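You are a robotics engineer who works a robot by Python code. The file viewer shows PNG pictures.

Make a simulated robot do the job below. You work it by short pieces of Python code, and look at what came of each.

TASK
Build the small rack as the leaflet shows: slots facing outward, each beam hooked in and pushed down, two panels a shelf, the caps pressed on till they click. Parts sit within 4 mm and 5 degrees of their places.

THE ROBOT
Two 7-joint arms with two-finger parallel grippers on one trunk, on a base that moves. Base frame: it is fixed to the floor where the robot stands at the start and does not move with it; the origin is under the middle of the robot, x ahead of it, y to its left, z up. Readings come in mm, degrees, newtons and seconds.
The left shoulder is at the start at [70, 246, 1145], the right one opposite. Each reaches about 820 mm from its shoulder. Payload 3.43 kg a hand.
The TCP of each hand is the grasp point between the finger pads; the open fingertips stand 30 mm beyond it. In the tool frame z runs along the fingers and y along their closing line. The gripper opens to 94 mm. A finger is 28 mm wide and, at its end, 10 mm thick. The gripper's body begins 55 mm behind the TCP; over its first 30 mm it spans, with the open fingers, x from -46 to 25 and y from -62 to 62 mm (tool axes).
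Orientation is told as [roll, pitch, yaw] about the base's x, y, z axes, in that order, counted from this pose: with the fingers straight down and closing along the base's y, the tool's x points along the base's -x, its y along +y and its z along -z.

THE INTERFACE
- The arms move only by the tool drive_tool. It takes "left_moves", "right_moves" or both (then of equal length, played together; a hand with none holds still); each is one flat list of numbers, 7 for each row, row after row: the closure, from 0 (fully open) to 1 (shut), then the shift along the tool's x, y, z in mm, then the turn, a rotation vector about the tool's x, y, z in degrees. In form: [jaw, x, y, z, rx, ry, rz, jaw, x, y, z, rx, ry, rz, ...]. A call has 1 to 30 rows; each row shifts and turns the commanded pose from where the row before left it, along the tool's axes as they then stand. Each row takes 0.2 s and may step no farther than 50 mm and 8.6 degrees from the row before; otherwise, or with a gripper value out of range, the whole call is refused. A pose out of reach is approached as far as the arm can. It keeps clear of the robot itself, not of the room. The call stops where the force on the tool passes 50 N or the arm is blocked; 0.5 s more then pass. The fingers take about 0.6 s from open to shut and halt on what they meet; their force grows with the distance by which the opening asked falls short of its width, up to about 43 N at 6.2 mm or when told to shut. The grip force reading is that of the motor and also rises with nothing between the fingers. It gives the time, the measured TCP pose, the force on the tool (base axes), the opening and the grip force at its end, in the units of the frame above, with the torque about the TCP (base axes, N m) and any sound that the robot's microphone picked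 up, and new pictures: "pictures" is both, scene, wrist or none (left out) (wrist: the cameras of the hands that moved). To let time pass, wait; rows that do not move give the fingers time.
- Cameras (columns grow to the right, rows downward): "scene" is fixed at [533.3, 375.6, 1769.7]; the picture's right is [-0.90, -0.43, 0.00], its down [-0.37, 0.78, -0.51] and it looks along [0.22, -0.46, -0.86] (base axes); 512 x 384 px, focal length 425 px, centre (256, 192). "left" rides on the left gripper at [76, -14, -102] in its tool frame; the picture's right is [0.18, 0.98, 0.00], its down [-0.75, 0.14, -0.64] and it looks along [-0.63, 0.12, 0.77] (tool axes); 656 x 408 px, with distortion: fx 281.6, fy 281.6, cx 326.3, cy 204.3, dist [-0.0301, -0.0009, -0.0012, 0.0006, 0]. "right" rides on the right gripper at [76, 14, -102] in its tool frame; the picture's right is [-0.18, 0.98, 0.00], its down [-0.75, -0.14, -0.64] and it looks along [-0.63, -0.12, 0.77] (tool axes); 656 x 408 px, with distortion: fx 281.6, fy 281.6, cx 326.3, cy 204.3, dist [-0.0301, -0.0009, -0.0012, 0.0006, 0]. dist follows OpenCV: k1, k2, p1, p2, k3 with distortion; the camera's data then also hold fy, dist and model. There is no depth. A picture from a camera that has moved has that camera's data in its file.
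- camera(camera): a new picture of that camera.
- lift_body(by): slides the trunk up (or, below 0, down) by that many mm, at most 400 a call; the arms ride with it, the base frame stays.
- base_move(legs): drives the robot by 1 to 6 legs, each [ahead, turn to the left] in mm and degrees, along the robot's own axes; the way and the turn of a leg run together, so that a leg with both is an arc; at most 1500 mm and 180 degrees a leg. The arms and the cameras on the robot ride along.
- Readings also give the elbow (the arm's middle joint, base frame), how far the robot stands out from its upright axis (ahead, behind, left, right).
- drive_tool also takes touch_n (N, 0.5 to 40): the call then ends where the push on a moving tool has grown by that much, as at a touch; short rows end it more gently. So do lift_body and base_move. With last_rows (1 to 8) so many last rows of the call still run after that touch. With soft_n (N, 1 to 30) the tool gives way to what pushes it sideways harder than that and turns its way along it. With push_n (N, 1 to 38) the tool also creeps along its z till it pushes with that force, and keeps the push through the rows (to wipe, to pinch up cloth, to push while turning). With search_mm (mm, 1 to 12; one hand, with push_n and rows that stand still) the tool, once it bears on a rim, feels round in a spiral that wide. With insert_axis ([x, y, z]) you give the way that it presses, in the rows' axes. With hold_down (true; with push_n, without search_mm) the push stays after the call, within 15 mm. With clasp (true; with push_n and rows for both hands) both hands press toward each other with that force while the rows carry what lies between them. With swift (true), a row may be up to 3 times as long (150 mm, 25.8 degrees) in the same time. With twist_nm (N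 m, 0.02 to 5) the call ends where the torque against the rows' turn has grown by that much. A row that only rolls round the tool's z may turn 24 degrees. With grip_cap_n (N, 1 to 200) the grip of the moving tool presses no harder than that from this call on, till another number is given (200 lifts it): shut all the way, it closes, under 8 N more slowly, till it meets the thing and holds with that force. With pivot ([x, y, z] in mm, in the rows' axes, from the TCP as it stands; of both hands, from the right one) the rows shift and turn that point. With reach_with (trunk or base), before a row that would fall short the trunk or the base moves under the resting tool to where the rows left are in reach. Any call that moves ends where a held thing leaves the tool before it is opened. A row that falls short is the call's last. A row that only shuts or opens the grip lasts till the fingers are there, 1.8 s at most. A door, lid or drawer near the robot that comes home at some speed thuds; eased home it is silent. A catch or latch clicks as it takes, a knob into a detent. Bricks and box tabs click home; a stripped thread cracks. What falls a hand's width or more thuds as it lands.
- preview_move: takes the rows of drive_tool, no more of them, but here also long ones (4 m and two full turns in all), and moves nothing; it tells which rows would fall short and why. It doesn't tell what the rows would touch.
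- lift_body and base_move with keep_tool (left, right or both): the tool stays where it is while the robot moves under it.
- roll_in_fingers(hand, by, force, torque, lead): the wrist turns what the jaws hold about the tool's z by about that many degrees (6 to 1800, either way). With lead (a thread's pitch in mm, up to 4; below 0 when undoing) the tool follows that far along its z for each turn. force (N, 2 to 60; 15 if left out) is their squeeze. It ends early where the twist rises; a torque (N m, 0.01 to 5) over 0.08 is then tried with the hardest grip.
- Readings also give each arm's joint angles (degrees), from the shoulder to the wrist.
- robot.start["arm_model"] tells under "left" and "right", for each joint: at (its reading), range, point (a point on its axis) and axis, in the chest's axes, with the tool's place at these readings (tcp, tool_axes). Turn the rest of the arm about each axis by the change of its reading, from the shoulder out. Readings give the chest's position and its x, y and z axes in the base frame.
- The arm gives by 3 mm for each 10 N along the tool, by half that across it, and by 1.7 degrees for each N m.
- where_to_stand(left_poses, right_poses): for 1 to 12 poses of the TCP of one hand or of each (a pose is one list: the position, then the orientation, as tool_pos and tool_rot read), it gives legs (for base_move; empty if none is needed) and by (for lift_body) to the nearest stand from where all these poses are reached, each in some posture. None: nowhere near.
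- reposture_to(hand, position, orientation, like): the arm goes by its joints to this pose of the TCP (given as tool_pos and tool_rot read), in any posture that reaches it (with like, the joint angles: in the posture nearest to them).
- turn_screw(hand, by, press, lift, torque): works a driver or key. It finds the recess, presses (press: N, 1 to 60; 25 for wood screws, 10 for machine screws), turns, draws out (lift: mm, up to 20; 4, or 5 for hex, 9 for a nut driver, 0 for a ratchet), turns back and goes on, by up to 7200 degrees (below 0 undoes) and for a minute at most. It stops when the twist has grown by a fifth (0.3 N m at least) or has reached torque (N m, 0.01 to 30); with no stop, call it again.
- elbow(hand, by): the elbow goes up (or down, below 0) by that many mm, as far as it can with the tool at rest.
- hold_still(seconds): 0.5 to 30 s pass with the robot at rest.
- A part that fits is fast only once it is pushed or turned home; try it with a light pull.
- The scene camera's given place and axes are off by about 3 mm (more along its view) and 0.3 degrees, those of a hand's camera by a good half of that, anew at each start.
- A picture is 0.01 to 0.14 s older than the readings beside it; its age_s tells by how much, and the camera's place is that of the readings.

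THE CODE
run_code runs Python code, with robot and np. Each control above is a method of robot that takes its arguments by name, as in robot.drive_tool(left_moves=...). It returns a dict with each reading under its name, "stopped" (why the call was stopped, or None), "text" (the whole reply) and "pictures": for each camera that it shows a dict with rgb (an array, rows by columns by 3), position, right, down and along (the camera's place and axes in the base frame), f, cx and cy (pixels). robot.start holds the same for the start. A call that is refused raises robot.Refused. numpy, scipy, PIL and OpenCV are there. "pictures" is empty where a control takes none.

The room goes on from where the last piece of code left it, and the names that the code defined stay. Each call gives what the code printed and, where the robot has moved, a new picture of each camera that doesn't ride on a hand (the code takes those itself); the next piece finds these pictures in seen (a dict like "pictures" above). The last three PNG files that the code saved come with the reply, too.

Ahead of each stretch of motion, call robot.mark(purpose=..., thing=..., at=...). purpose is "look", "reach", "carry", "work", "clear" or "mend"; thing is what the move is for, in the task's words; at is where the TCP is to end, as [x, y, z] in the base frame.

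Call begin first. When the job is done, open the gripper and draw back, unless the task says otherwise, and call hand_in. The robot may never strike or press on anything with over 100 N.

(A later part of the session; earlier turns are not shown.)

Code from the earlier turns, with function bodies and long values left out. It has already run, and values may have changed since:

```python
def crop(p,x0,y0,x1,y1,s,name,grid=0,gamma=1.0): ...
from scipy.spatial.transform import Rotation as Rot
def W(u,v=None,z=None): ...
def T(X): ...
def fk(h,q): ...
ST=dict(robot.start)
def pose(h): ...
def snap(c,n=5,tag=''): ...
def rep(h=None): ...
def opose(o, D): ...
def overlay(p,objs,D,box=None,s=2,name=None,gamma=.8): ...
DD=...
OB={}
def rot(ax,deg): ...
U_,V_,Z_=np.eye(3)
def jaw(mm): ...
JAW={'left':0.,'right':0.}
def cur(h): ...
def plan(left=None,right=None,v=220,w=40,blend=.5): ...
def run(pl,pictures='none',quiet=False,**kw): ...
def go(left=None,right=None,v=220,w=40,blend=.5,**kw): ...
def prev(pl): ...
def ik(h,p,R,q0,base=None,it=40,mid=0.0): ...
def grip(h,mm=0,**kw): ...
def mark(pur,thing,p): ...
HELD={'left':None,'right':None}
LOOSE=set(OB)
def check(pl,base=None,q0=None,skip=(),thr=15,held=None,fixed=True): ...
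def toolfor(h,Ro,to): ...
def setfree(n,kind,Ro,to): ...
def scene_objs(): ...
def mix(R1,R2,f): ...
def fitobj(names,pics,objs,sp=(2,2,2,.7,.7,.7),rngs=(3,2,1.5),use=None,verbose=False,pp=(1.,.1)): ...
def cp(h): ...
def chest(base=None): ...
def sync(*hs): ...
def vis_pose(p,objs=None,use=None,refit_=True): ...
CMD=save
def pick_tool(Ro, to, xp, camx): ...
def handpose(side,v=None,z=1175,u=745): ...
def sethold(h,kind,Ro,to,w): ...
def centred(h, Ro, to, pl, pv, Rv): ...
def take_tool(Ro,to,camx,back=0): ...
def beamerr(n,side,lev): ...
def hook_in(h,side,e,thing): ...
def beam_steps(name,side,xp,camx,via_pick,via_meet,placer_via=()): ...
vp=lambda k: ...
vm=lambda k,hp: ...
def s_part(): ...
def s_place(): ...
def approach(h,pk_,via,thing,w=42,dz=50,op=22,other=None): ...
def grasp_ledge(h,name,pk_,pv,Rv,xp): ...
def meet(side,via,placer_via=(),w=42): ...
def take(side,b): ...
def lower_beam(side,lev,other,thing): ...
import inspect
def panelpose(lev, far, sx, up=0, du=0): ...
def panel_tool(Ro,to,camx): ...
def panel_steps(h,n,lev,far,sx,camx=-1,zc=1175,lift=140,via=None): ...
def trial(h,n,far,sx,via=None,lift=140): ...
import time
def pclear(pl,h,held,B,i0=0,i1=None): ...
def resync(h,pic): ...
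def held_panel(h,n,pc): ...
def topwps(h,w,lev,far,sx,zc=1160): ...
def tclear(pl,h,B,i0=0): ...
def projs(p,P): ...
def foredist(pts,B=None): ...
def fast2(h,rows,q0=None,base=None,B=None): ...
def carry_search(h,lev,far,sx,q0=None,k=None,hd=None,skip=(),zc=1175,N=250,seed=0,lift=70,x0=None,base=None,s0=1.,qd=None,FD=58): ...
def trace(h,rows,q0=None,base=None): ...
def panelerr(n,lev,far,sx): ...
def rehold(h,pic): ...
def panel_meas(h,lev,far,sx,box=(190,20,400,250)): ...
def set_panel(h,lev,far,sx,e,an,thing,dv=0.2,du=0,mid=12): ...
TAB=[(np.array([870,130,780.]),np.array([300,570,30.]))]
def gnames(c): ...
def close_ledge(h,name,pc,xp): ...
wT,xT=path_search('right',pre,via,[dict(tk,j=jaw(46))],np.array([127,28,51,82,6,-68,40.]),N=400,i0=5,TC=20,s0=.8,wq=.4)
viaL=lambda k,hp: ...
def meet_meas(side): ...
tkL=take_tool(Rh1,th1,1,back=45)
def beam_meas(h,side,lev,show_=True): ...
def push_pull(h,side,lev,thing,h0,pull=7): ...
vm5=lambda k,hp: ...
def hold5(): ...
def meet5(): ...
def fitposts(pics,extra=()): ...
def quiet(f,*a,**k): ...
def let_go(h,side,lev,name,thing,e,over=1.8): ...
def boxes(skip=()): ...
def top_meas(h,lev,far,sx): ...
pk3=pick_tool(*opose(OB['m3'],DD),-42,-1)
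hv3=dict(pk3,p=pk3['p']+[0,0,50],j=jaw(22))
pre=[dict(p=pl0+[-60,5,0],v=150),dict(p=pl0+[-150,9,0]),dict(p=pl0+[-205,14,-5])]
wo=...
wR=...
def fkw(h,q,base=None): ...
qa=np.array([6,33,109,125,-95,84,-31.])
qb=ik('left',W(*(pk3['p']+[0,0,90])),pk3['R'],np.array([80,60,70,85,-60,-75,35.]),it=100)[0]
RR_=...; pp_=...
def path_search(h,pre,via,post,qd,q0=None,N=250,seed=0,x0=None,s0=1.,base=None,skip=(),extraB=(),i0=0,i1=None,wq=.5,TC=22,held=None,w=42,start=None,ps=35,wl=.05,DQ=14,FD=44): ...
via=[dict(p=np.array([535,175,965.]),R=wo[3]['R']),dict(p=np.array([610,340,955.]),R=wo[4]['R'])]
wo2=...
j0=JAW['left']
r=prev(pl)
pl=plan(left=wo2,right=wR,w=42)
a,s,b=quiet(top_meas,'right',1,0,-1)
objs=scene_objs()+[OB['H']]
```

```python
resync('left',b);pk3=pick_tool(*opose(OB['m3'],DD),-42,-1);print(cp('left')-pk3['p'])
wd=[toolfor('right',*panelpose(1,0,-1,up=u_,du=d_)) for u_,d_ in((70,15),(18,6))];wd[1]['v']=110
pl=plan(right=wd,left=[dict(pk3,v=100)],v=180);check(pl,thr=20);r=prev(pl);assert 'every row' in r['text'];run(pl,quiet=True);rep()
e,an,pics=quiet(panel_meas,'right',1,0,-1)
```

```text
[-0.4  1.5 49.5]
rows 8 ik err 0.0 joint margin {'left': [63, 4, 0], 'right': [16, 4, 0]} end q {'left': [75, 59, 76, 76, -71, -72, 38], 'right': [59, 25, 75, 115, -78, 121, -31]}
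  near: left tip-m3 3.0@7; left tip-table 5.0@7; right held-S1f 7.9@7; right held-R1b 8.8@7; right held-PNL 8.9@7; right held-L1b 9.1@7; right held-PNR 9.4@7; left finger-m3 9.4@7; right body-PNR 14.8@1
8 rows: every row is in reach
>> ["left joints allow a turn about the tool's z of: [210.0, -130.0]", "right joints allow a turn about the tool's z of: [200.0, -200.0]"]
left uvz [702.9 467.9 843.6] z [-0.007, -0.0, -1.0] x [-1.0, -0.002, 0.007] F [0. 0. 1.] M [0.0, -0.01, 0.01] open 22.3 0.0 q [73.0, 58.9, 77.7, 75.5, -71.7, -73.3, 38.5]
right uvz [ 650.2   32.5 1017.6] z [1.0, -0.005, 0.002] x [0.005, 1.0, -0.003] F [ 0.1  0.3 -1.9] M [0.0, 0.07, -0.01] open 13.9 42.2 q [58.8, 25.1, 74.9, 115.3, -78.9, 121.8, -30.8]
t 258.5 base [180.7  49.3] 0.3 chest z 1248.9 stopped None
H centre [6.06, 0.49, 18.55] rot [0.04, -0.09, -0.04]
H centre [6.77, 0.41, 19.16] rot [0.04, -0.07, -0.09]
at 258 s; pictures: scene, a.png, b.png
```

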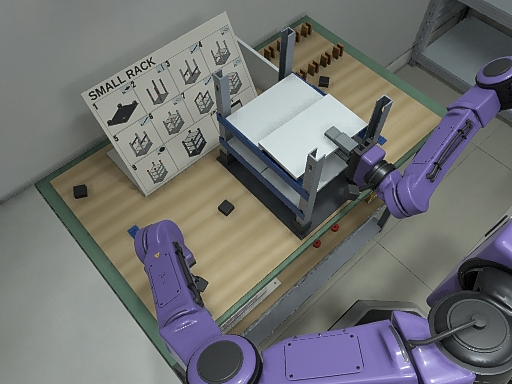

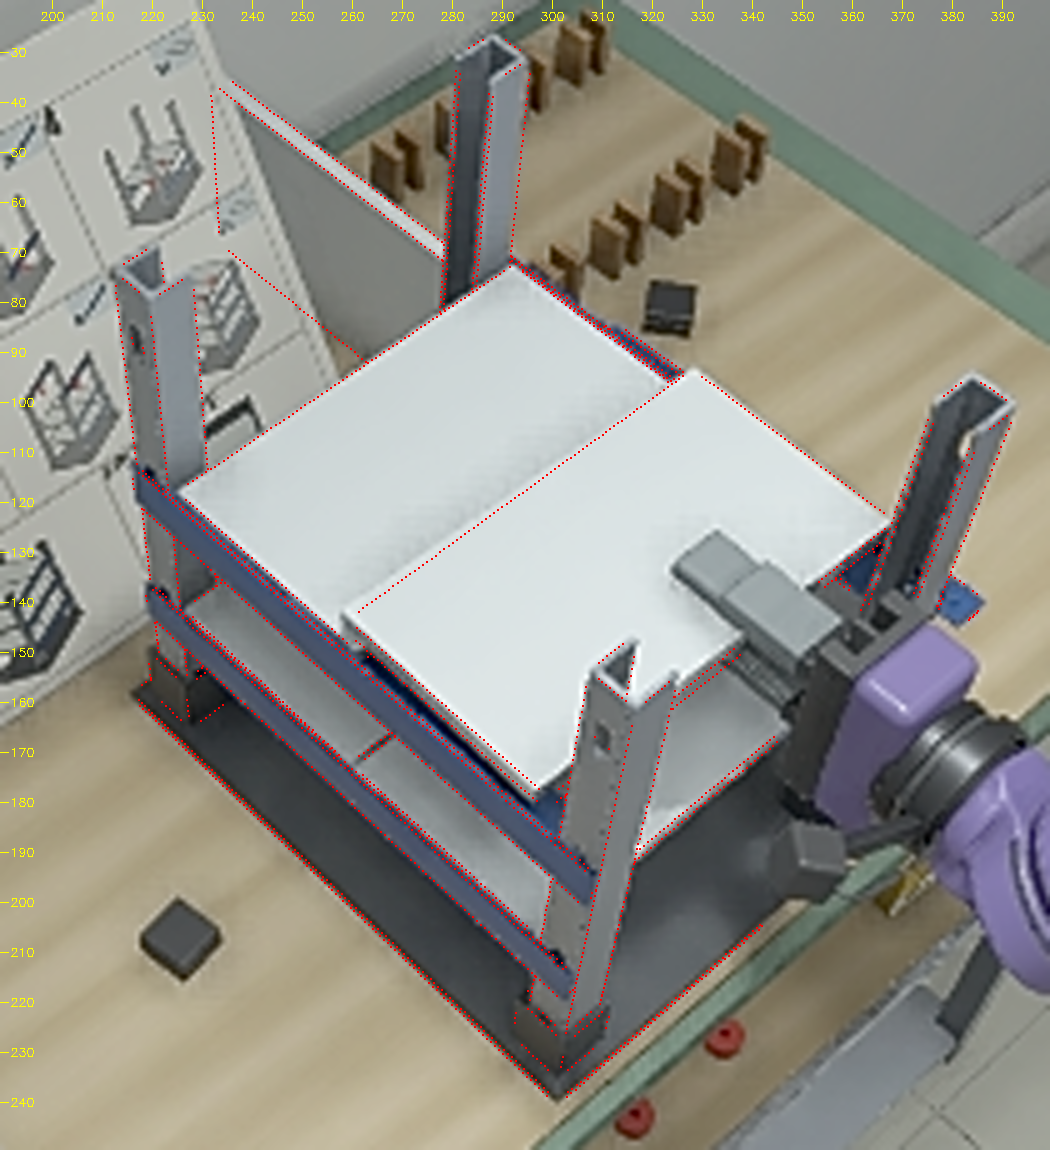

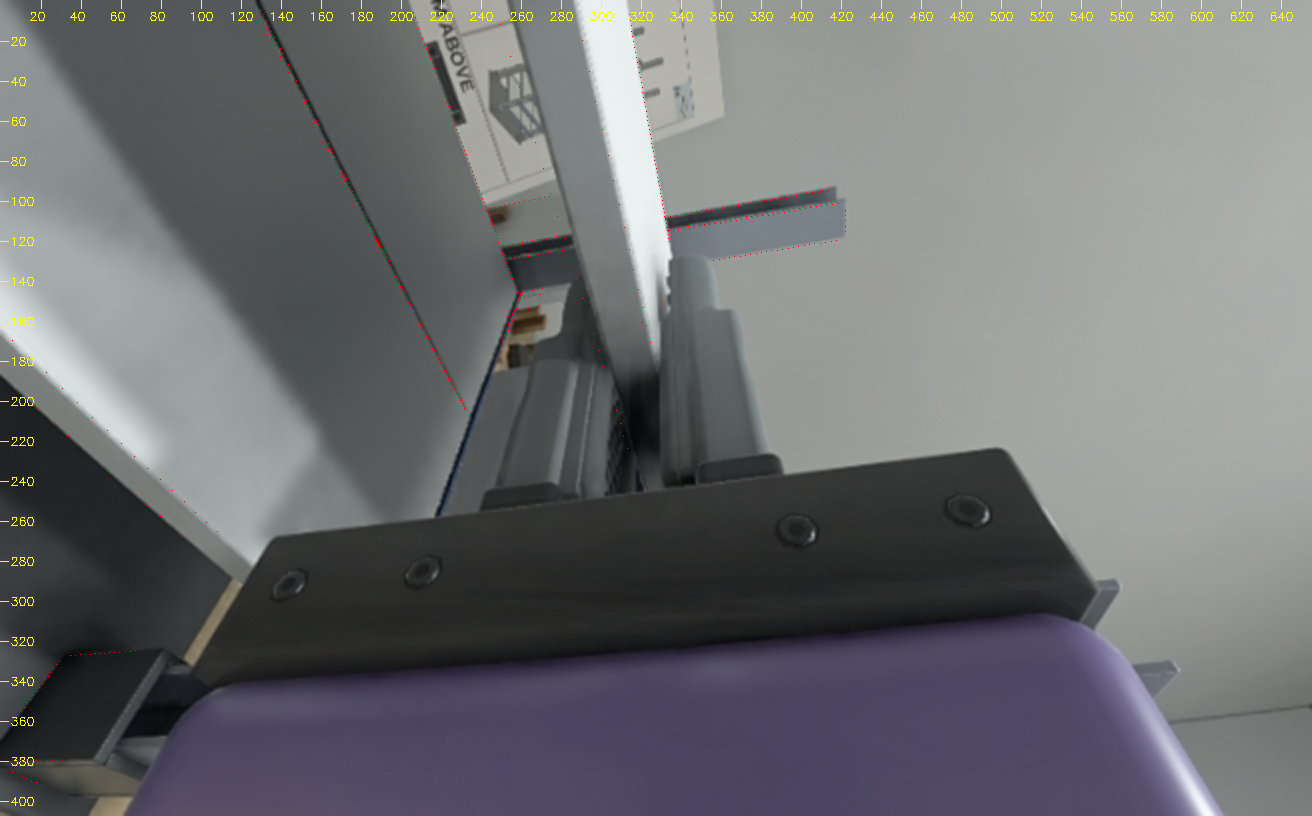

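```python
objs=scene_objs()+[OB['H']]
for i in range(2): quiet(fitobj,['H'],list(pics),objs,sp=(1.5,1,1,.35,.35,.35),pp=(.7,.07),rngs=(2.5,1.5));e,an=panelerr('H',1,0,-1)
assert 5<e[0]<9
r=set_panel('right',1,0,-1,e,an,'near panel of the middle shelf',dv=0,du=-.6);e,an,pics=quiet(panel_meas,'right',1,0,-1)
```

```text
H centre [7.91, 0.39, 19.11] rot [0.05, -0.11, -0.22]

H centre [8.99, 0.36, 19.0] rot [0.02, -0.16, -0.37]
>> ["right joints allow a turn about the tool's z of: [200.0, -190.0]", "stopped in row 5 (right hand): the force on the tool changed by as much as was asked; the commanded pose now lies on the row's line, as far along as the tool got"]
right err [-1.2  1.3 12.3] [-0.27, -0.26, -0.23]
right uvz [ 640.5   32.4 1008.8] z [1.0, -0.005, -0.0] x [0.005, 1.0, -0.003] F [-0.  -1.2 -2.2] M [-0.01, 0.08, 0.04] open 13.9 41.6 q [56.8, 25.1, 74.4, 115.2, -81.5, 122.7, -31.2]
t 260.1 base [180.7  49.3] 0.3 chest z 1250.8 stopped stopped in row 5 (right hand): the force on the tool changed by as much as was asked; the commanded pose now lies on the row's line, as far along as the tool got
travel [-9.7 -0.2 -8.8] wanted [ -9.5  -0.6 -18.9]
H centre [-3.62, -0.07, 9.2] rot [0.04, -0.14, -0.04]
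H centre [-3.22, -0.31, 9.96] rot [0.17, -0.48, -0.0]
at 260 s; pictures: scene, a.png, b.png
```

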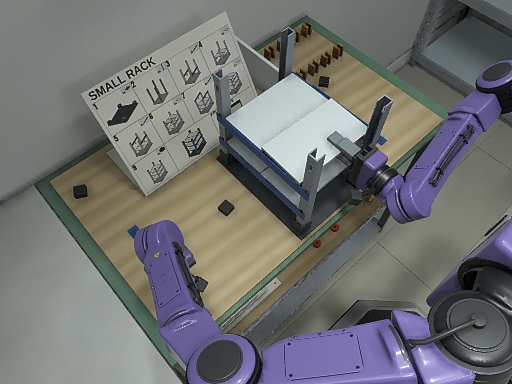

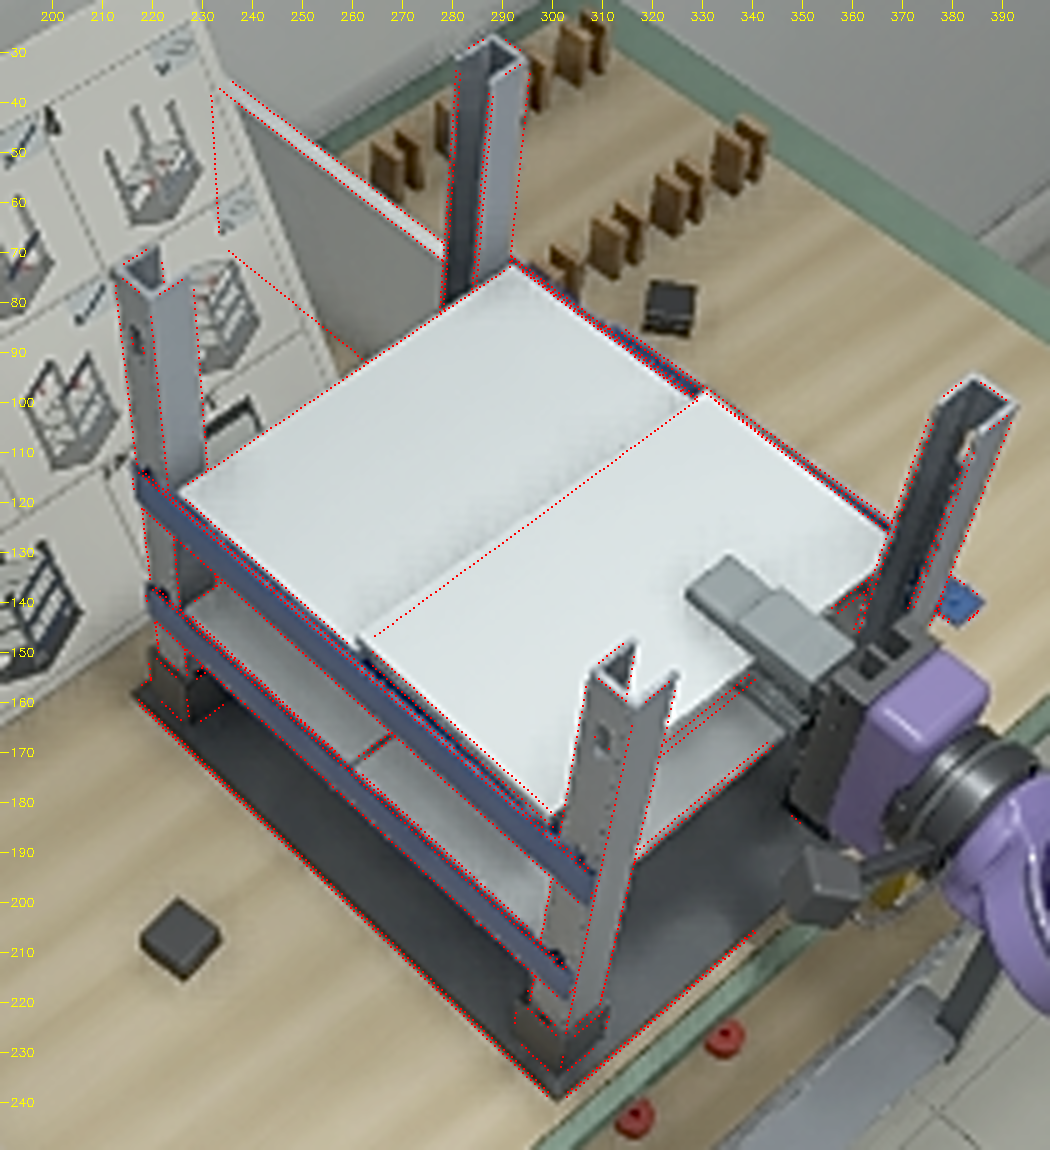

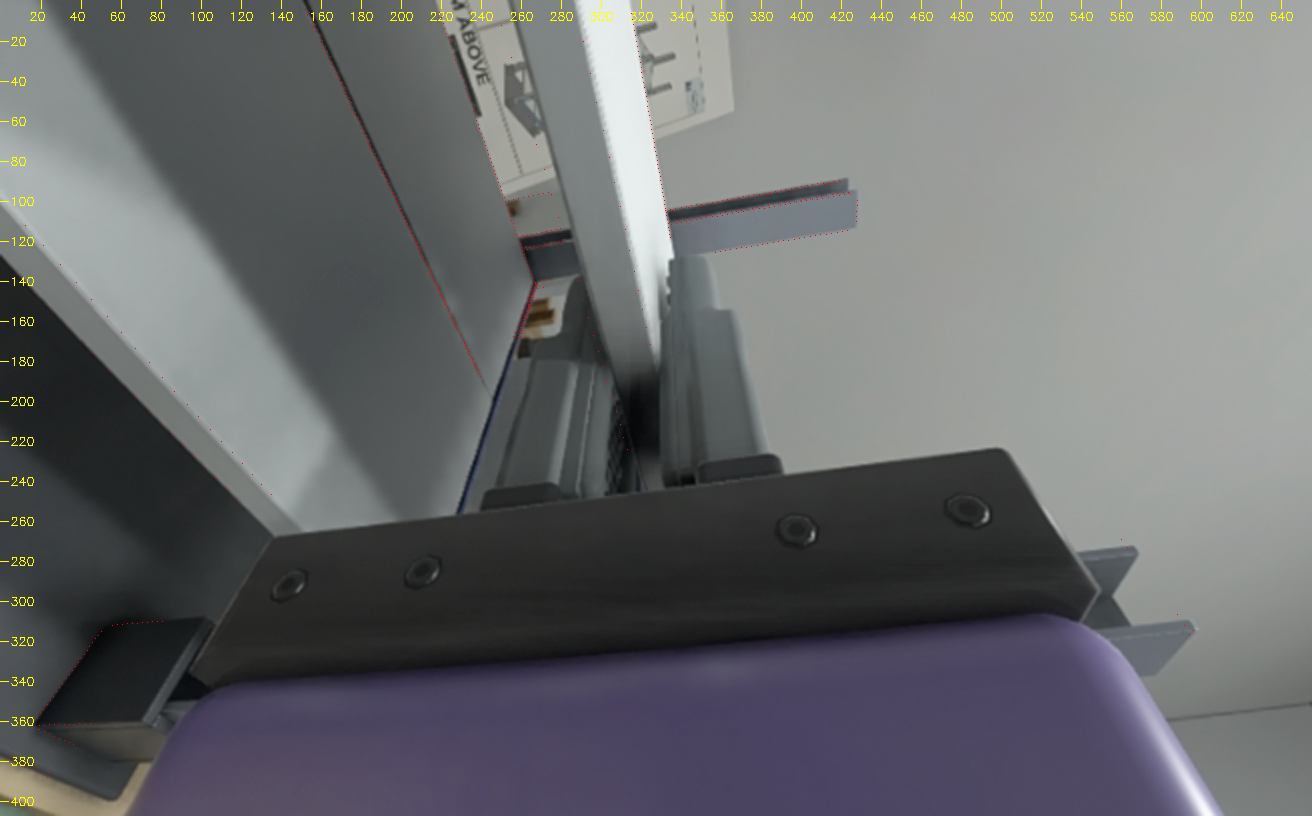

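```python
sync('right');objs=scene_objs()+[OB['H']]
for i in range(4):
    quiet(fitobj,['H'],list(pics),objs,sp=(5,3,1,.5,.5,2),pp=(.7,.07),rngs=(5,3,2) if i==0 else(3,2,1.5));e,an=panelerr('H',1,0,-1)
s=pics[0];overlay(s,objs,DD,(245,85,385,200),8,name='a.png',gamma=1.3);overlay(pics[1],objs,DD,(200,0,400,250),5,name='b.png');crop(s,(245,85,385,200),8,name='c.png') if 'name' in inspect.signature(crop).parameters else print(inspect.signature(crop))
```

```text
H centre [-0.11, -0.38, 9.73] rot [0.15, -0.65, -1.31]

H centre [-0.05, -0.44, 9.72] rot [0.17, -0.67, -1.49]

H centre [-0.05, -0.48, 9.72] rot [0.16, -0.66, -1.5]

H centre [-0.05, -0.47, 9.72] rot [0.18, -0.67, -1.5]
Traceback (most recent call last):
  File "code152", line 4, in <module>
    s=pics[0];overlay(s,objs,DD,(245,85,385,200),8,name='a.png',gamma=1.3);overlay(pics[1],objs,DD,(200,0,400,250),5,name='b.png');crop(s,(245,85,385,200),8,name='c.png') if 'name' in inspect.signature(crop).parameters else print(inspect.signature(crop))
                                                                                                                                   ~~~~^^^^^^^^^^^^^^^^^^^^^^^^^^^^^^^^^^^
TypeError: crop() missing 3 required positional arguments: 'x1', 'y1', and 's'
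at 260 s; pictures: a.png, b.png
```

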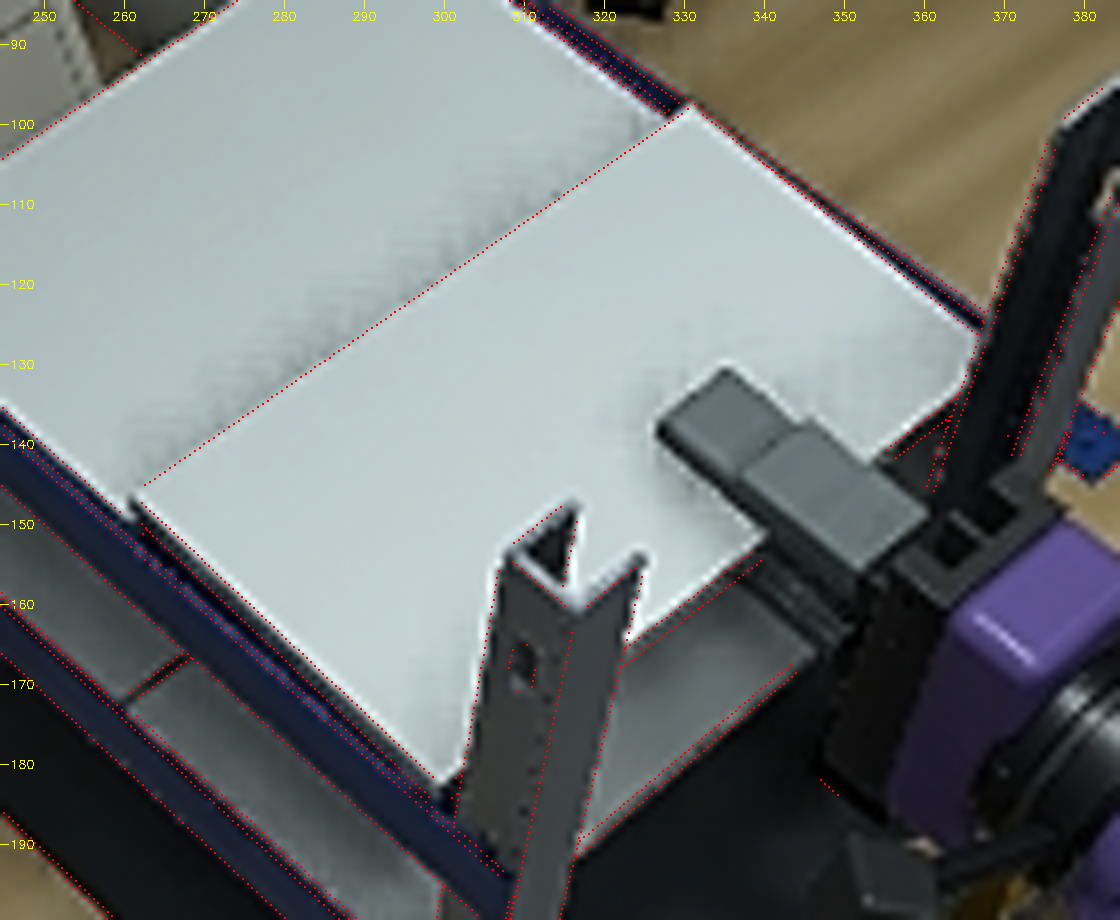

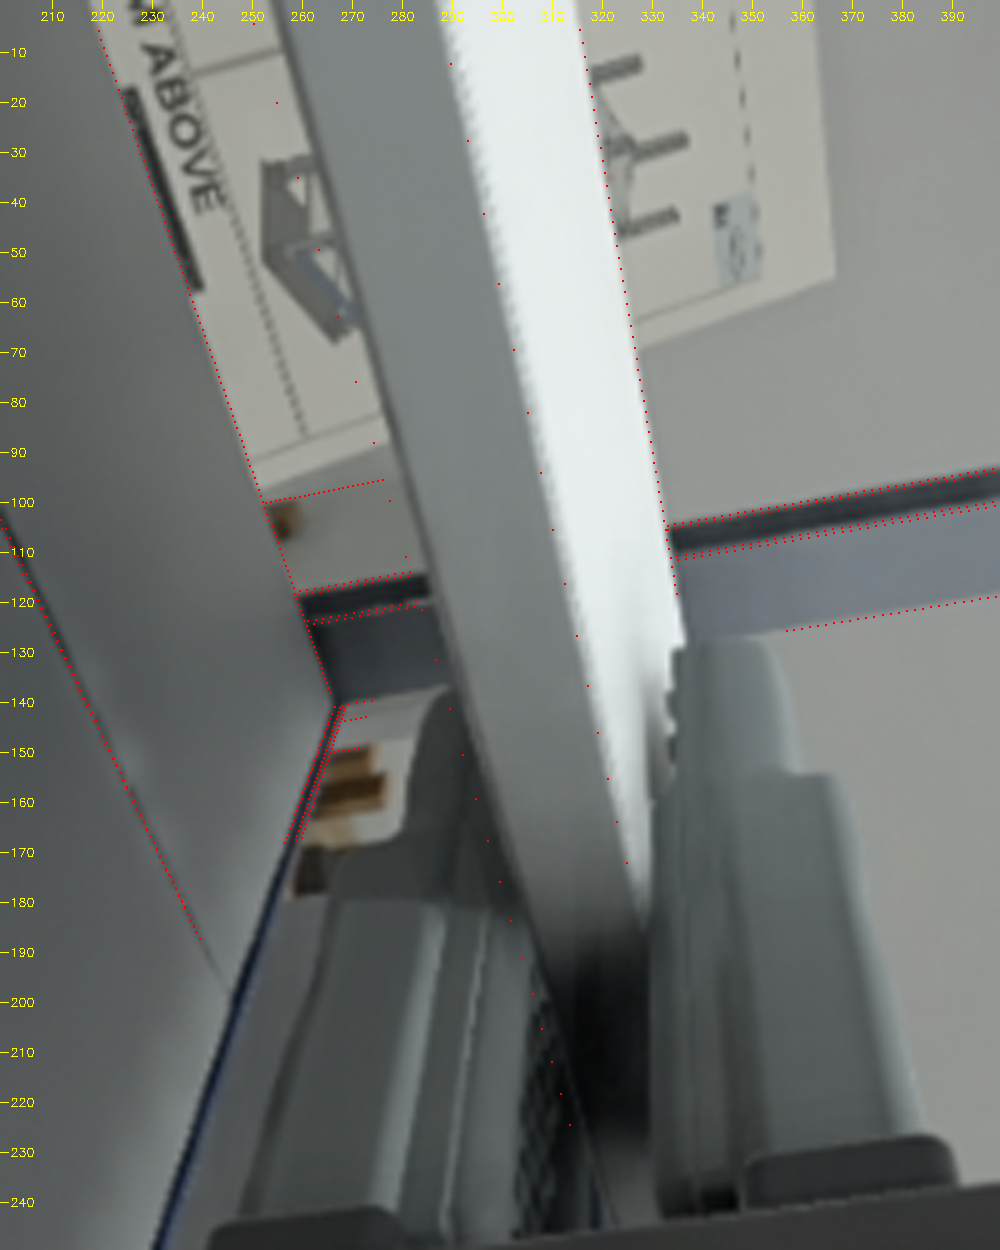

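```python
def set_panel(h,lev,far,sx,e,an,thing,dv=0.,du=0,mid=13,g=(.8,.7,1.),purpose='carry'):
    Ro,to=opose(OB['H'],DD);c=T(to+Ro@np.array([0,0,62.]));p0=cp(h);Rc0=cur(h)[1];m0=T(pose(h)[0]);an=an*np.array(g)
    Rc_=Rot.from_rotvec(-np.radians(an)).as_matrix();R1=rot(U_,-an[0])@rot(V_,-an[1])@rot(Z_,-an[2])@Rc0
    p1=p0+(Rc_-np.eye(3))@(m0-c)-e+[du,dv,0]
    mark(purpose,thing,p1)
    r=go(**{h:[dict(p=p1+[0,0,mid],R=R1,t=.4),dict(p=p1+[0,0,-3],v=24)]},blend=.01,touch_n=3,quiet=True)
    print('travel',T(pose(h)[0])-m0,'wanted',p1-p0,'F',T(ST[h+'_wrist_force']),ST['stopped']);sync(h);return r
def panel_meas(h,lev,far,sx,box=(190,20,400,250)):
    o='right' if h=='left' else 'left'
    a=snap(h);s=snap('scene',10);b=snap(o);fitobj([],[a,b],scene_objs(),pp=(.7,.07));pv,Rv=vis_pose(a,refit_=False);pv=(2*pv+pose(h)[0])/3
    setfree('H','panel',Rv@HELD[h]['R'],pv+Rv@HELD[h]['t']);objs=scene_objs()+[OB['H']];panelerr('H',lev,far,sx)
    for i in range(3):
        fitobj(['H'],[a,s,b],objs,sp=(3,2,1,.35,.35,1.5),pp=(.7,.07),rngs=(4,2.5,1.5) if i==0 else(2,1.5));e,an=panelerr('H',lev,far,sx)
    overlay(s,objs,DD,box,5,name='a.png',gamma=.9);return e,an,(s,a,b)
pv,Rv=vis_pose(pics[1],refit_=False);sethold('right','panel',*opose(OB['H'],DD),10)
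r=set_panel('right',1,0,-1,e,an*[1,.5,1],'near panel of the middle shelf: square it and set it down',du=-.6,mid=12,purpose='mend');e,an,pics=quiet(panel_meas,'right',1,0,-1)
```

```text
>> ["right joints allow a turn about the tool's z of: [200.0, -200.0]", "stopped in row 6 (right hand): the force on the tool changed by as much as was asked; the commanded pose now lies on the row's line, as far along as the tool got"]
travel [-1.  -1.7 -8.6] wanted [ 0.1 -0.8 -9.5] F [ 0.4 -0.1  0.3] stopped in row 6 (right hand): the force on the tool changed by as much as was asked; the commanded pose now lies on the row's line, as far along as the tool got
H centre [-0.02, -0.28, 1.06] rot [0.39, -0.42, -0.01]
H centre [1.65, 0.04, 0.44] rot [0.3, -0.5, 0.14]
H centre [1.78, 0.18, 0.29] rot [0.2, -0.48, 0.12]
H centre [1.88, 0.18, 0.19] rot [0.18, -0.45, 0.12]
at 262 s; pictures: scene, a.png
```

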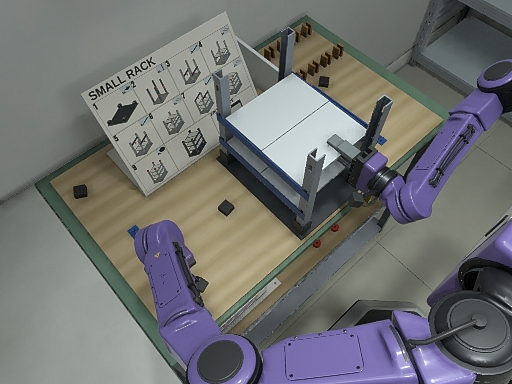

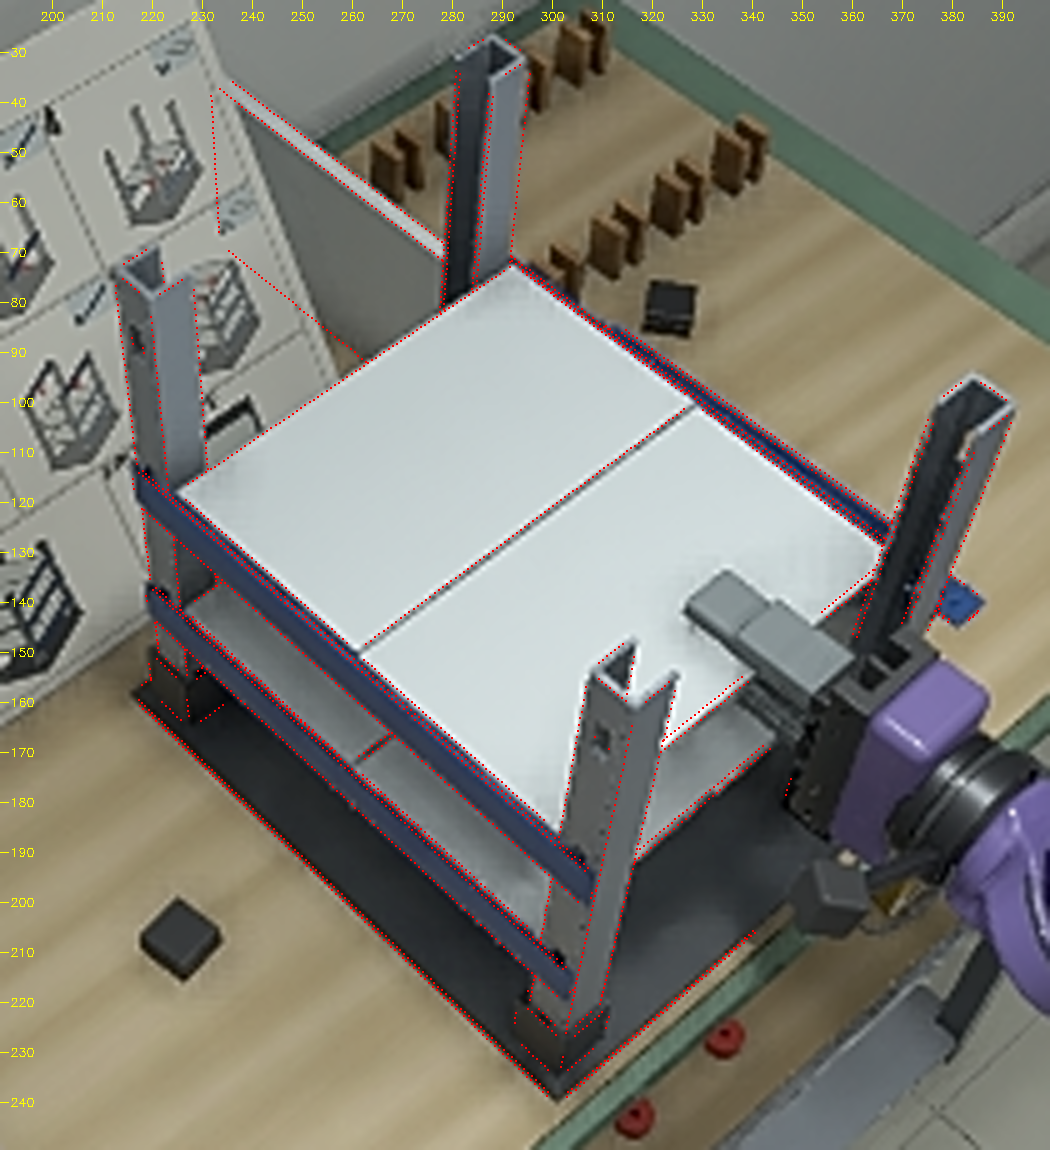

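```python
setfree('S1n','panel',*panelpose(1,0,-1,up=-.2,du=.2));LOOSE.add('S1n');sync('right')
mark('clear','near panel of the middle shelf: let go',cp('right')+[-60,0,0]);grip('right',32);HELD['right']=None
dd=T(vis_pose(pics[2],refit_=False)[0])-pk3['p'];print(dd);assert abs(dd[1])<2.5
close_ledge('left','m3',pics[2],-42)
Rh,th=handpose(-1);hp=toolfor('left',Rh,th);tk=take_tool(Rh,th,-1,back=45);pr0=cp('right');kL=dict(p=cp('left'),R=cur('left')[1])
pre=[dict(p=pr0+[-70,0,0],v=150),dict(p=pr0+[-82,2,16]),dict(p=pr0+[-62,12,85])]
wT3,xT=path_search('right',pre,[dict(wT[2],p=wT[2]['p']+[5,0,10]),wT[3]],[dict(tk,j=jaw(46))],np.array([127,28,51,82,6,-68,40.]),N=200,i0=6,TC=20,s0=.3,wq=.4,ps=20,DQ=17)
wLm=[dict(p=kL['p']+[0,0,60],v=150),dict(p=np.array([700,420,1040.])),dict(p=np.array([703,270,1215.]),R=mix(kL['R'],hp['R'],.4)),hp]
pl=plan(left=wLm,right=wT3,w=42);check(pl,thr=30);r=prev(pl)
```

```text
right grip 31.9 0.1 F [-0.4  0.1 -0.1] stopped None
[-0.8 -1.5 -1.9]
left grip 2.9 42.8 F [-0.   0.3 -0.3] stopped None
right end q [130  31  51  83   6 -67  40] elbow [ 466. -323. 1403.] clear 25 99 fore 79 margin 14 dq 17 err 0.0 rows 22 L 423 J 56.1
time 10 [[570.0, 31.0, 1000.0], [558.0, 33.0, 1016.0], [578.0, 43.0, 1085.0], [635.0, 93.0, 1168.0], [714.0, 59.0, 1240.0], [745.0, -5.0, 1229.0]] [[0.93, 0.29, 0.21], [0.59, 0.81, 0.08]]
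rows 22 ik err 0.0 joint margin {'left': [48, 4, 10], 'right': [14, 4, 6]} end q {'left': [95, 37, 97, 93, -39, -73, 73], 'right': [130, 31, 51, 83, 6, -67, 40]}
  near: left held-table 5.1@0; left tip-table 8.1@0; right tip-S1n 10.5@0; right finger-S1n 10.5@0; left finger-right_tip 19.9@21; right tip-left_finger 19.9@21; left held-right_tip 23.4@21; right tip-left_held 23.4@21; right wrist-PNR 26.5@11; left tip-right_tip 28.1@21; right tip-left_tip 28.1@21
22 rows: every row is in reach
at 263 s; pictures: scene
```

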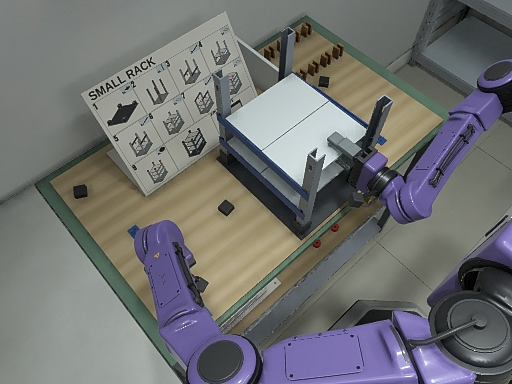

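```python
mark('carry','top right beam: to the other hand',hp['p']);run(pl,quiet=True);rep()
b=meet_meas(-1)
```

```text
>> ["left joints allow a turn about the tool's z of: [270.0, -160.0]", "right joints allow a turn about the tool's z of: [160.0, -260.0]"]
left uvz [ 702.3   54.1 1199.5] z [-0.006, -0.706, -0.708] x [-1.0, 0.003, 0.005] F [ 0.2 -0.7 -1.9] M [0.04, -0.01, -0.03] open 2.9 43.0 q [95.1, 36.8, 96.7, 93.2, -38.7, -73.6, 72.9]
right uvz [ 746.9   -5.1 1227.2] z [0.0, 0.707, -0.707] x [-1.0, 0.003, 0.003] F [-0.5  1.2  0. ] M [-0.02, 0.0, -0.02] open 45.9 0.1 q [128.1, 31.0, 52.2, 82.4, 4.2, -67.3, 40.7]
t 268.1 base [180.7  49.3] 0.3 chest z 1252.5 stopped None
164 left [1.14, 0.29, -0.26, 0.03, -0.08, 0.02]
165 right [-0.06, -1.74, 0.34, -0.05, -0.03, -0.03]
H.u 744.88(0.64), H.v 31.36(0.35), H.z 1175.36(0.42), H.ru -0.04(0.22), H.rv 0.08(0.18), H.rz 0.10(0.17)
164 left [1.1, 0.12, 0.13, 0.05, -0.1, 0.02]
165 right [-0.03, -1.81, 0.29, -0.04, -0.03, -0.03]
shift [ 0.1  0.  -0. ]
at 268 s; pictures: scene, a.png
```

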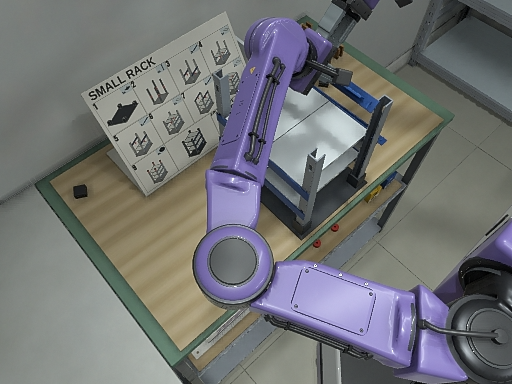

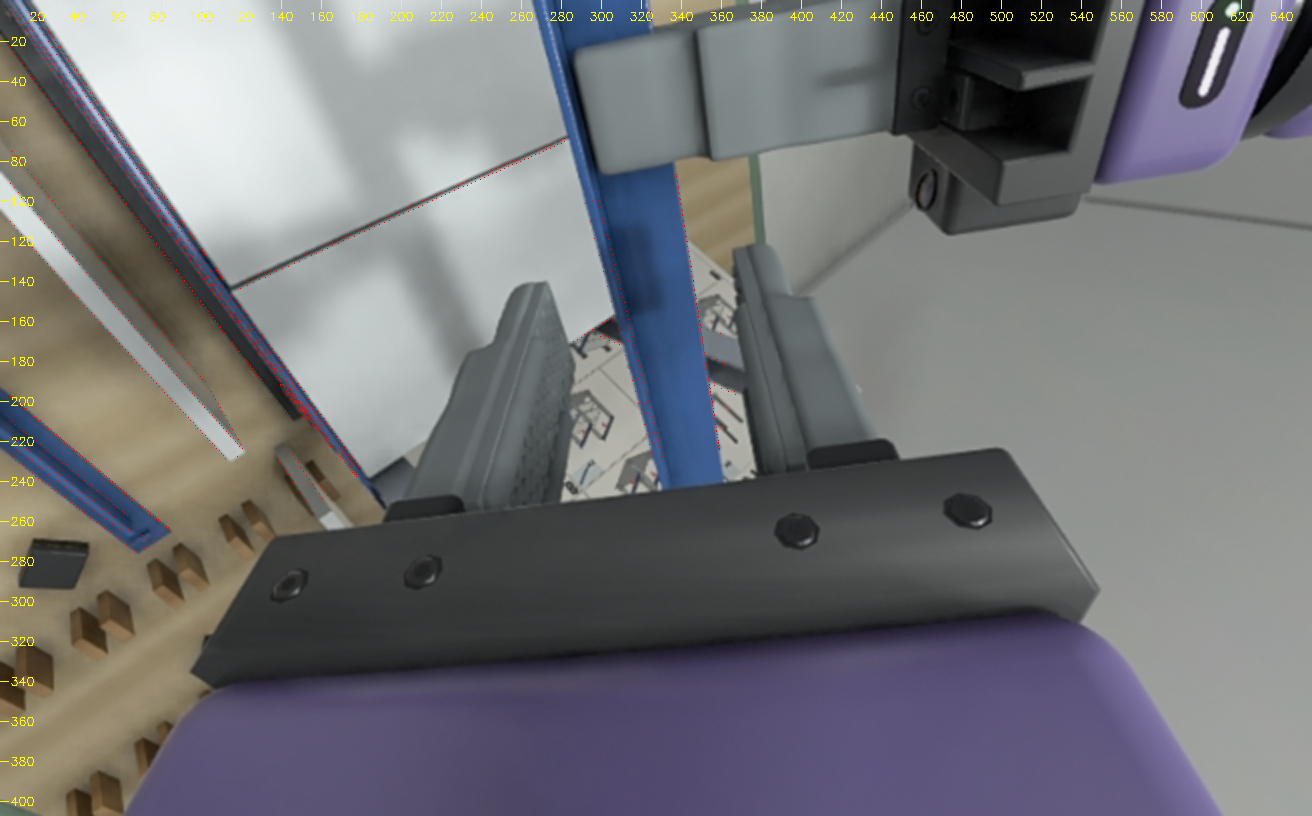

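```python
quiet(take,-1,b)
e,an,pics=lower_beam(-1,2,[dict(p=cp('left')+[0,25,20]),dict(tkL,j=jaw(46))],'top right beam');quiet(fitposts,pics,[OB['H']])
```

```text
>> ["right joints allow a turn about the tool's z of: [160.0, -260.0]"]
right err [-0.  -2.7 -1.1] [-0.16, 0.06, 0.31]
right uvz [ 744.9   24.  1196.5] z [-0.007, 0.707, -0.707] x [-1.0, -0.007, 0.003] F [ 0.3 -0.6 -0.1] M [0.02, -0.02, 0.03] open 45.9 0.0 q [125.6, 27.6, 52.5, 82.6, 3.3, -62.5, 38.9]
t 269.2 base [180.7  49.3] 0.3 chest z 1245.3 stopped None
right grip 24.1 42.7 F [-0.6 -0.   0.8] stopped None
other hand F [-0.7 -0.6 -1.1]
[  0.8 -12.5  20. ]
>> ["left joints allow a turn about the tool's z of: [270.0, -160.0]"]
rows 12 ik err 0.0 joint margin {'left': [49, 3, 11], 'right': [31, 2, 10]} end q {'left': [98, 39, 98, 82, -29, -86, 68], 'right': [131, 8, 35, 77, -12, -78, 56]}
  near: right held-PFR 2.8@11; right held-PNR 3.8@11; left tip-right_finger 14.9@0; right finger-left_tip 14.9@0; left tip-right_tip 17.0@0; left tip-right_held 17.0@0; right tip-left_tip 17.0@0; right held-left_tip 17.0@0
12 rows: every row is in reach
>> ["left joints allow a turn about the tool's z of: [260.0, -150.0]", "right joints allow a turn about the tool's z of: [140.0, -290.0]"]
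left err [ 0.6  0.3 -0.7] [0.0, 0.25, -0.25]
left uvz [ 745.7  117.7 1228.4] z [-0.006, -0.707, -0.707] x [-1.0, 0.003, 0.005] F [-0.7 -0.5  0.5] M [0.02, -0.02, -0.04] open 46.0 0.0 q [97.1, 38.6, 99.1, 81.7, -28.7, -86.3, 68.0]
t 274.9 base [180.7  49.3] 0.3 chest z 1245.5 stopped None
right err [-0.3 -0.3  0.1] [0.2, 0.09, 0.12]
right uvz [ 754.1  -55.5 1111.4] z [-0.004, 0.003, -1.0] x [-1.0, -0.003, 0.003] F [ 0.5  0.2 -0.1] M [0.05, 0.02, -0.02] open 24.1 43.1 q [131.1, 8.8, 34.6, 77.8, -11.9, -77.4, 56.2]
t 274.9 base [180.7  49.3] 0.3 chest z 1245.5 stopped None
168 right [0.31, -0.28, 0.78, -0.0, -0.04, 0.02]
169 left [-0.25, -0.63, 0.07, -0.03, 0.02, -0.01]
H near hook [-0.27, -10.12, 10.93] far hook [-0.27, -10.31, 10.47] rot [0.15, 0.09, -0.04]
H.u 752.90(0.80), H.v -67.73(0.28), H.z 1089.17(0.49), H.ru -0.12(0.38), H.rv 0.14(0.30), H.rz 0.17(0.21)
169 left [-0.25, -0.63, 0.16, -0.03, 0.02, -0.0]
168 right [0.46, -0.13, 0.78, -0.01, -0.03, 0.01]
H near hook [-0.65, -10.33, 9.42] far hook [-0.66, -9.7, 8.28] rot [0.02, 0.23, 0.13]
PFL foot offset [0.57, -0.88, -0.55] tilt [-0.42, 0.3, -0.18]
PNL foot offset [-0.02, -0.05, 0.01] tilt [0.02, 0.07, 0.07]
PFR foot offset [0.48, 1.06, -0.06] tilt [0.12, -0.06, 0.15]
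PNR foot offset [0.1, 0.38, -0.29] tilt [-0.41, -0.07, -0.01]
L0 near hook [0.68, 0.59, 0.5] far hook [0.67, -0.58, 1.09] rot [0.53, -0.12, -0.24]
L1b near hook [-0.04, 0.37, 1.07] far hook [-0.04, 1.53, 0.36] rot [0.03, 0.15, 0.24]
R0 near hook [0.71, 0.45, 0.07] far hook [0.7, -0.66, 1.22] rot [-0.77, -0.24, -0.23]
R1b near hook [0.26, 1.63, 0.67] far hook [0.26, 0.54, 0.3] rot [-0.46, 0.07, -0.22]
at 275 s; pictures: scene, a.png, b.png
```

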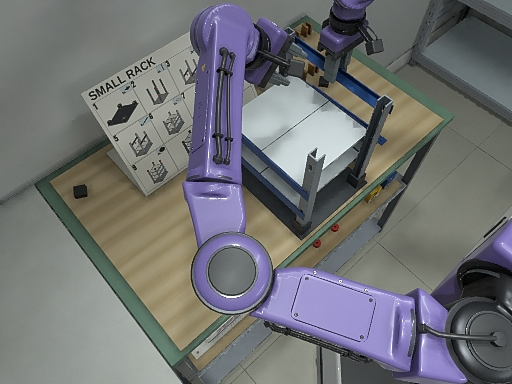

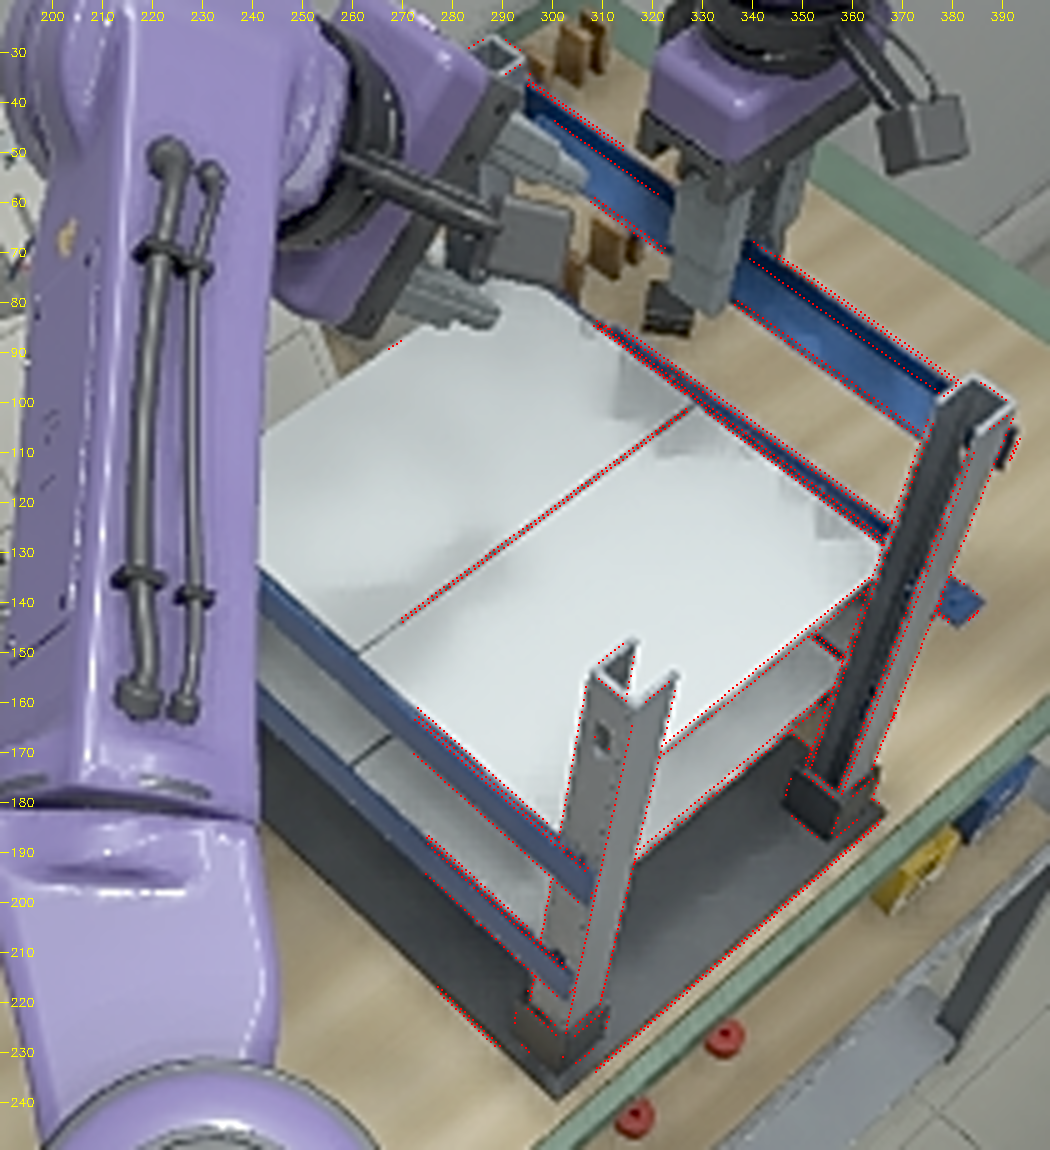

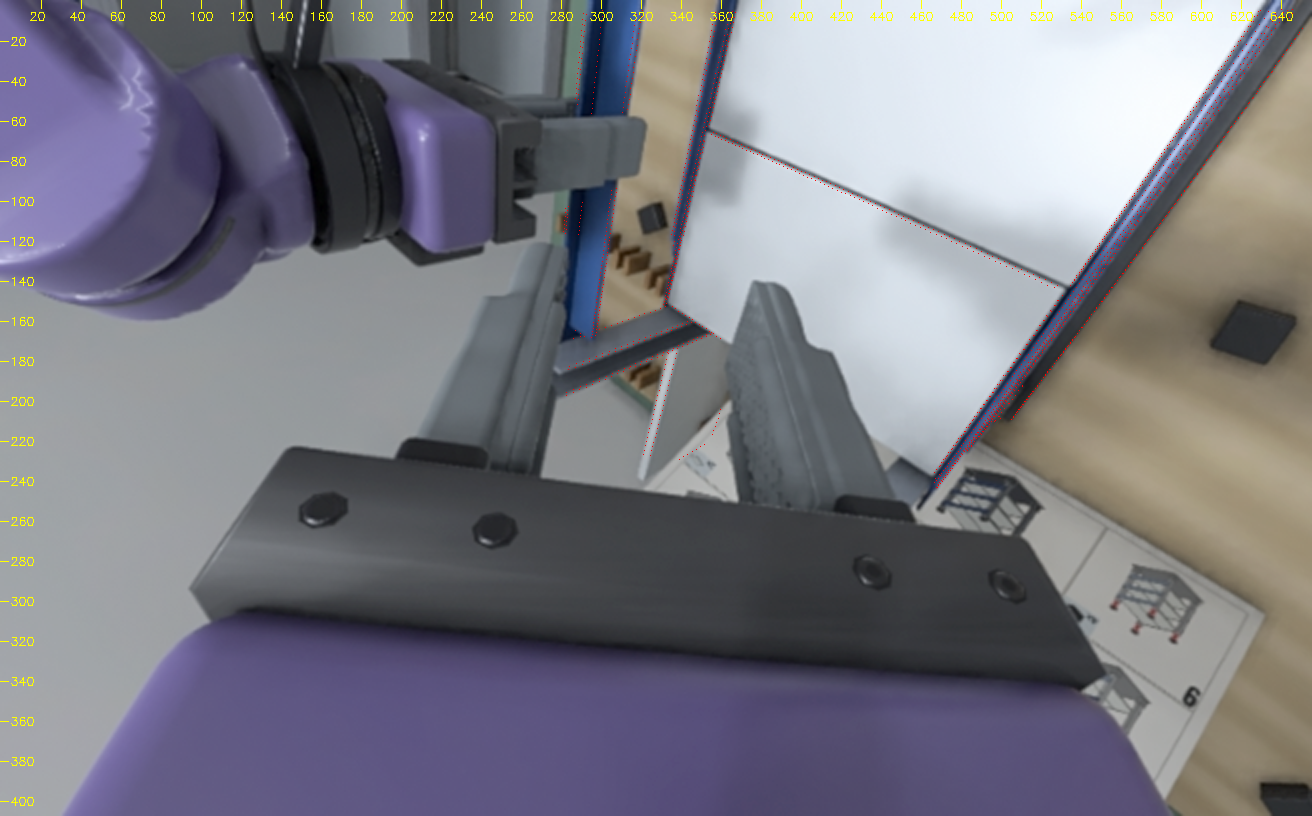

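```python
r=hook_in('right',-1,[-0.4,-11.3,9.7],'top right beam');e,an=quiet(beam_meas,'right',-1,2)
s=snap('scene',8);p=snap('left');q=snap('right');fitobj([],[p,q],scene_objs(),pp=(.7,.07));quiet(fitposts,[s,p,q],[OB['H']]);overlay(s,scene_objs()+[OB['H']],DD,(350,70,420,140),14,name='b.png',gamma=.6)
```

```text
>> ["right joints allow a turn about the tool's z of: [140.0, -290.0]", "stopped in row 6 (right hand): the force on the tool changed by as much as was asked; the commanded pose now lies on the row's line, as far along as the tool got"]
right err [-1.1 -7.3 -0.3] [-0.5, 0.19, 0.13]
right uvz [ 753.7  -48.7 1113.3] z [-0.005, -0.009, -1.0] x [-1.0, -0.003, 0.005] F [-0.7 -2.2  0.1] M [-0.06, -0.0, -0.02] open 24.1 43.1 q [130.9, 7.1, 34.6, 76.5, -11.0, -78.4, 57.1]
t 276.7 base [180.7  49.3] 0.3 chest z 1245.5 stopped stopped in row 6 (right hand): the force on the tool changed by as much as was asked; the commanded pose now lies on the row's line, as far along as the tool got
travel [-0.4  6.8  1.9] wanted [0.4, 11.3, 2.3000000000000007]
H near hook [0.49, -3.97, 11.65] far hook [0.49, -4.45, 11.52] rot [-0.56, 0.02, -0.1]
H near hook [0.52, -4.16, 9.55] far hook [0.52, -3.82, 9.14] rot [-0.69, 0.08, 0.07]
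175 left [-0.3, -0.56, -0.06, -0.03, 0.04, 0.0]
176 right [0.74, -1.1, -0.47, -0.02, -0.04, -0.05]
PFL foot offset [0.6, -1.03, -0.49] tilt [-0.66, 0.16, -0.25]
PNL foot offset [-0.13, 0.2, -0.14] tilt [-0.55, 0.1, 0.1]
PFR foot offset [0.58, 1.39, 0.0] tilt [-0.22, 0.05, 0.16]
PNR foot offset [0.01, 0.9, -0.23] tilt [-1.02, -0.15, -0.01]
L0 near hook [0.67, 2.09, 0.71] far hook [0.66, -0.52, 0.95] rot [0.47, -0.05, -0.53]
L1b near hook [-0.05, 0.79, 0.51] far hook [-0.06, 0.35, 1.33] rot [0.16, -0.17, -0.09]
R0 near hook [0.71, 1.4, -0.2] far hook [0.71, -0.35, 1.4] rot [-0.81, -0.33, -0.36]
R1b near hook [0.26, 1.63, 0.67] far hook [0.26, 0.54, 0.3] rot [-0.46, 0.07, -0.22]
at 277 s; pictures: scene, a.png, b.png
```

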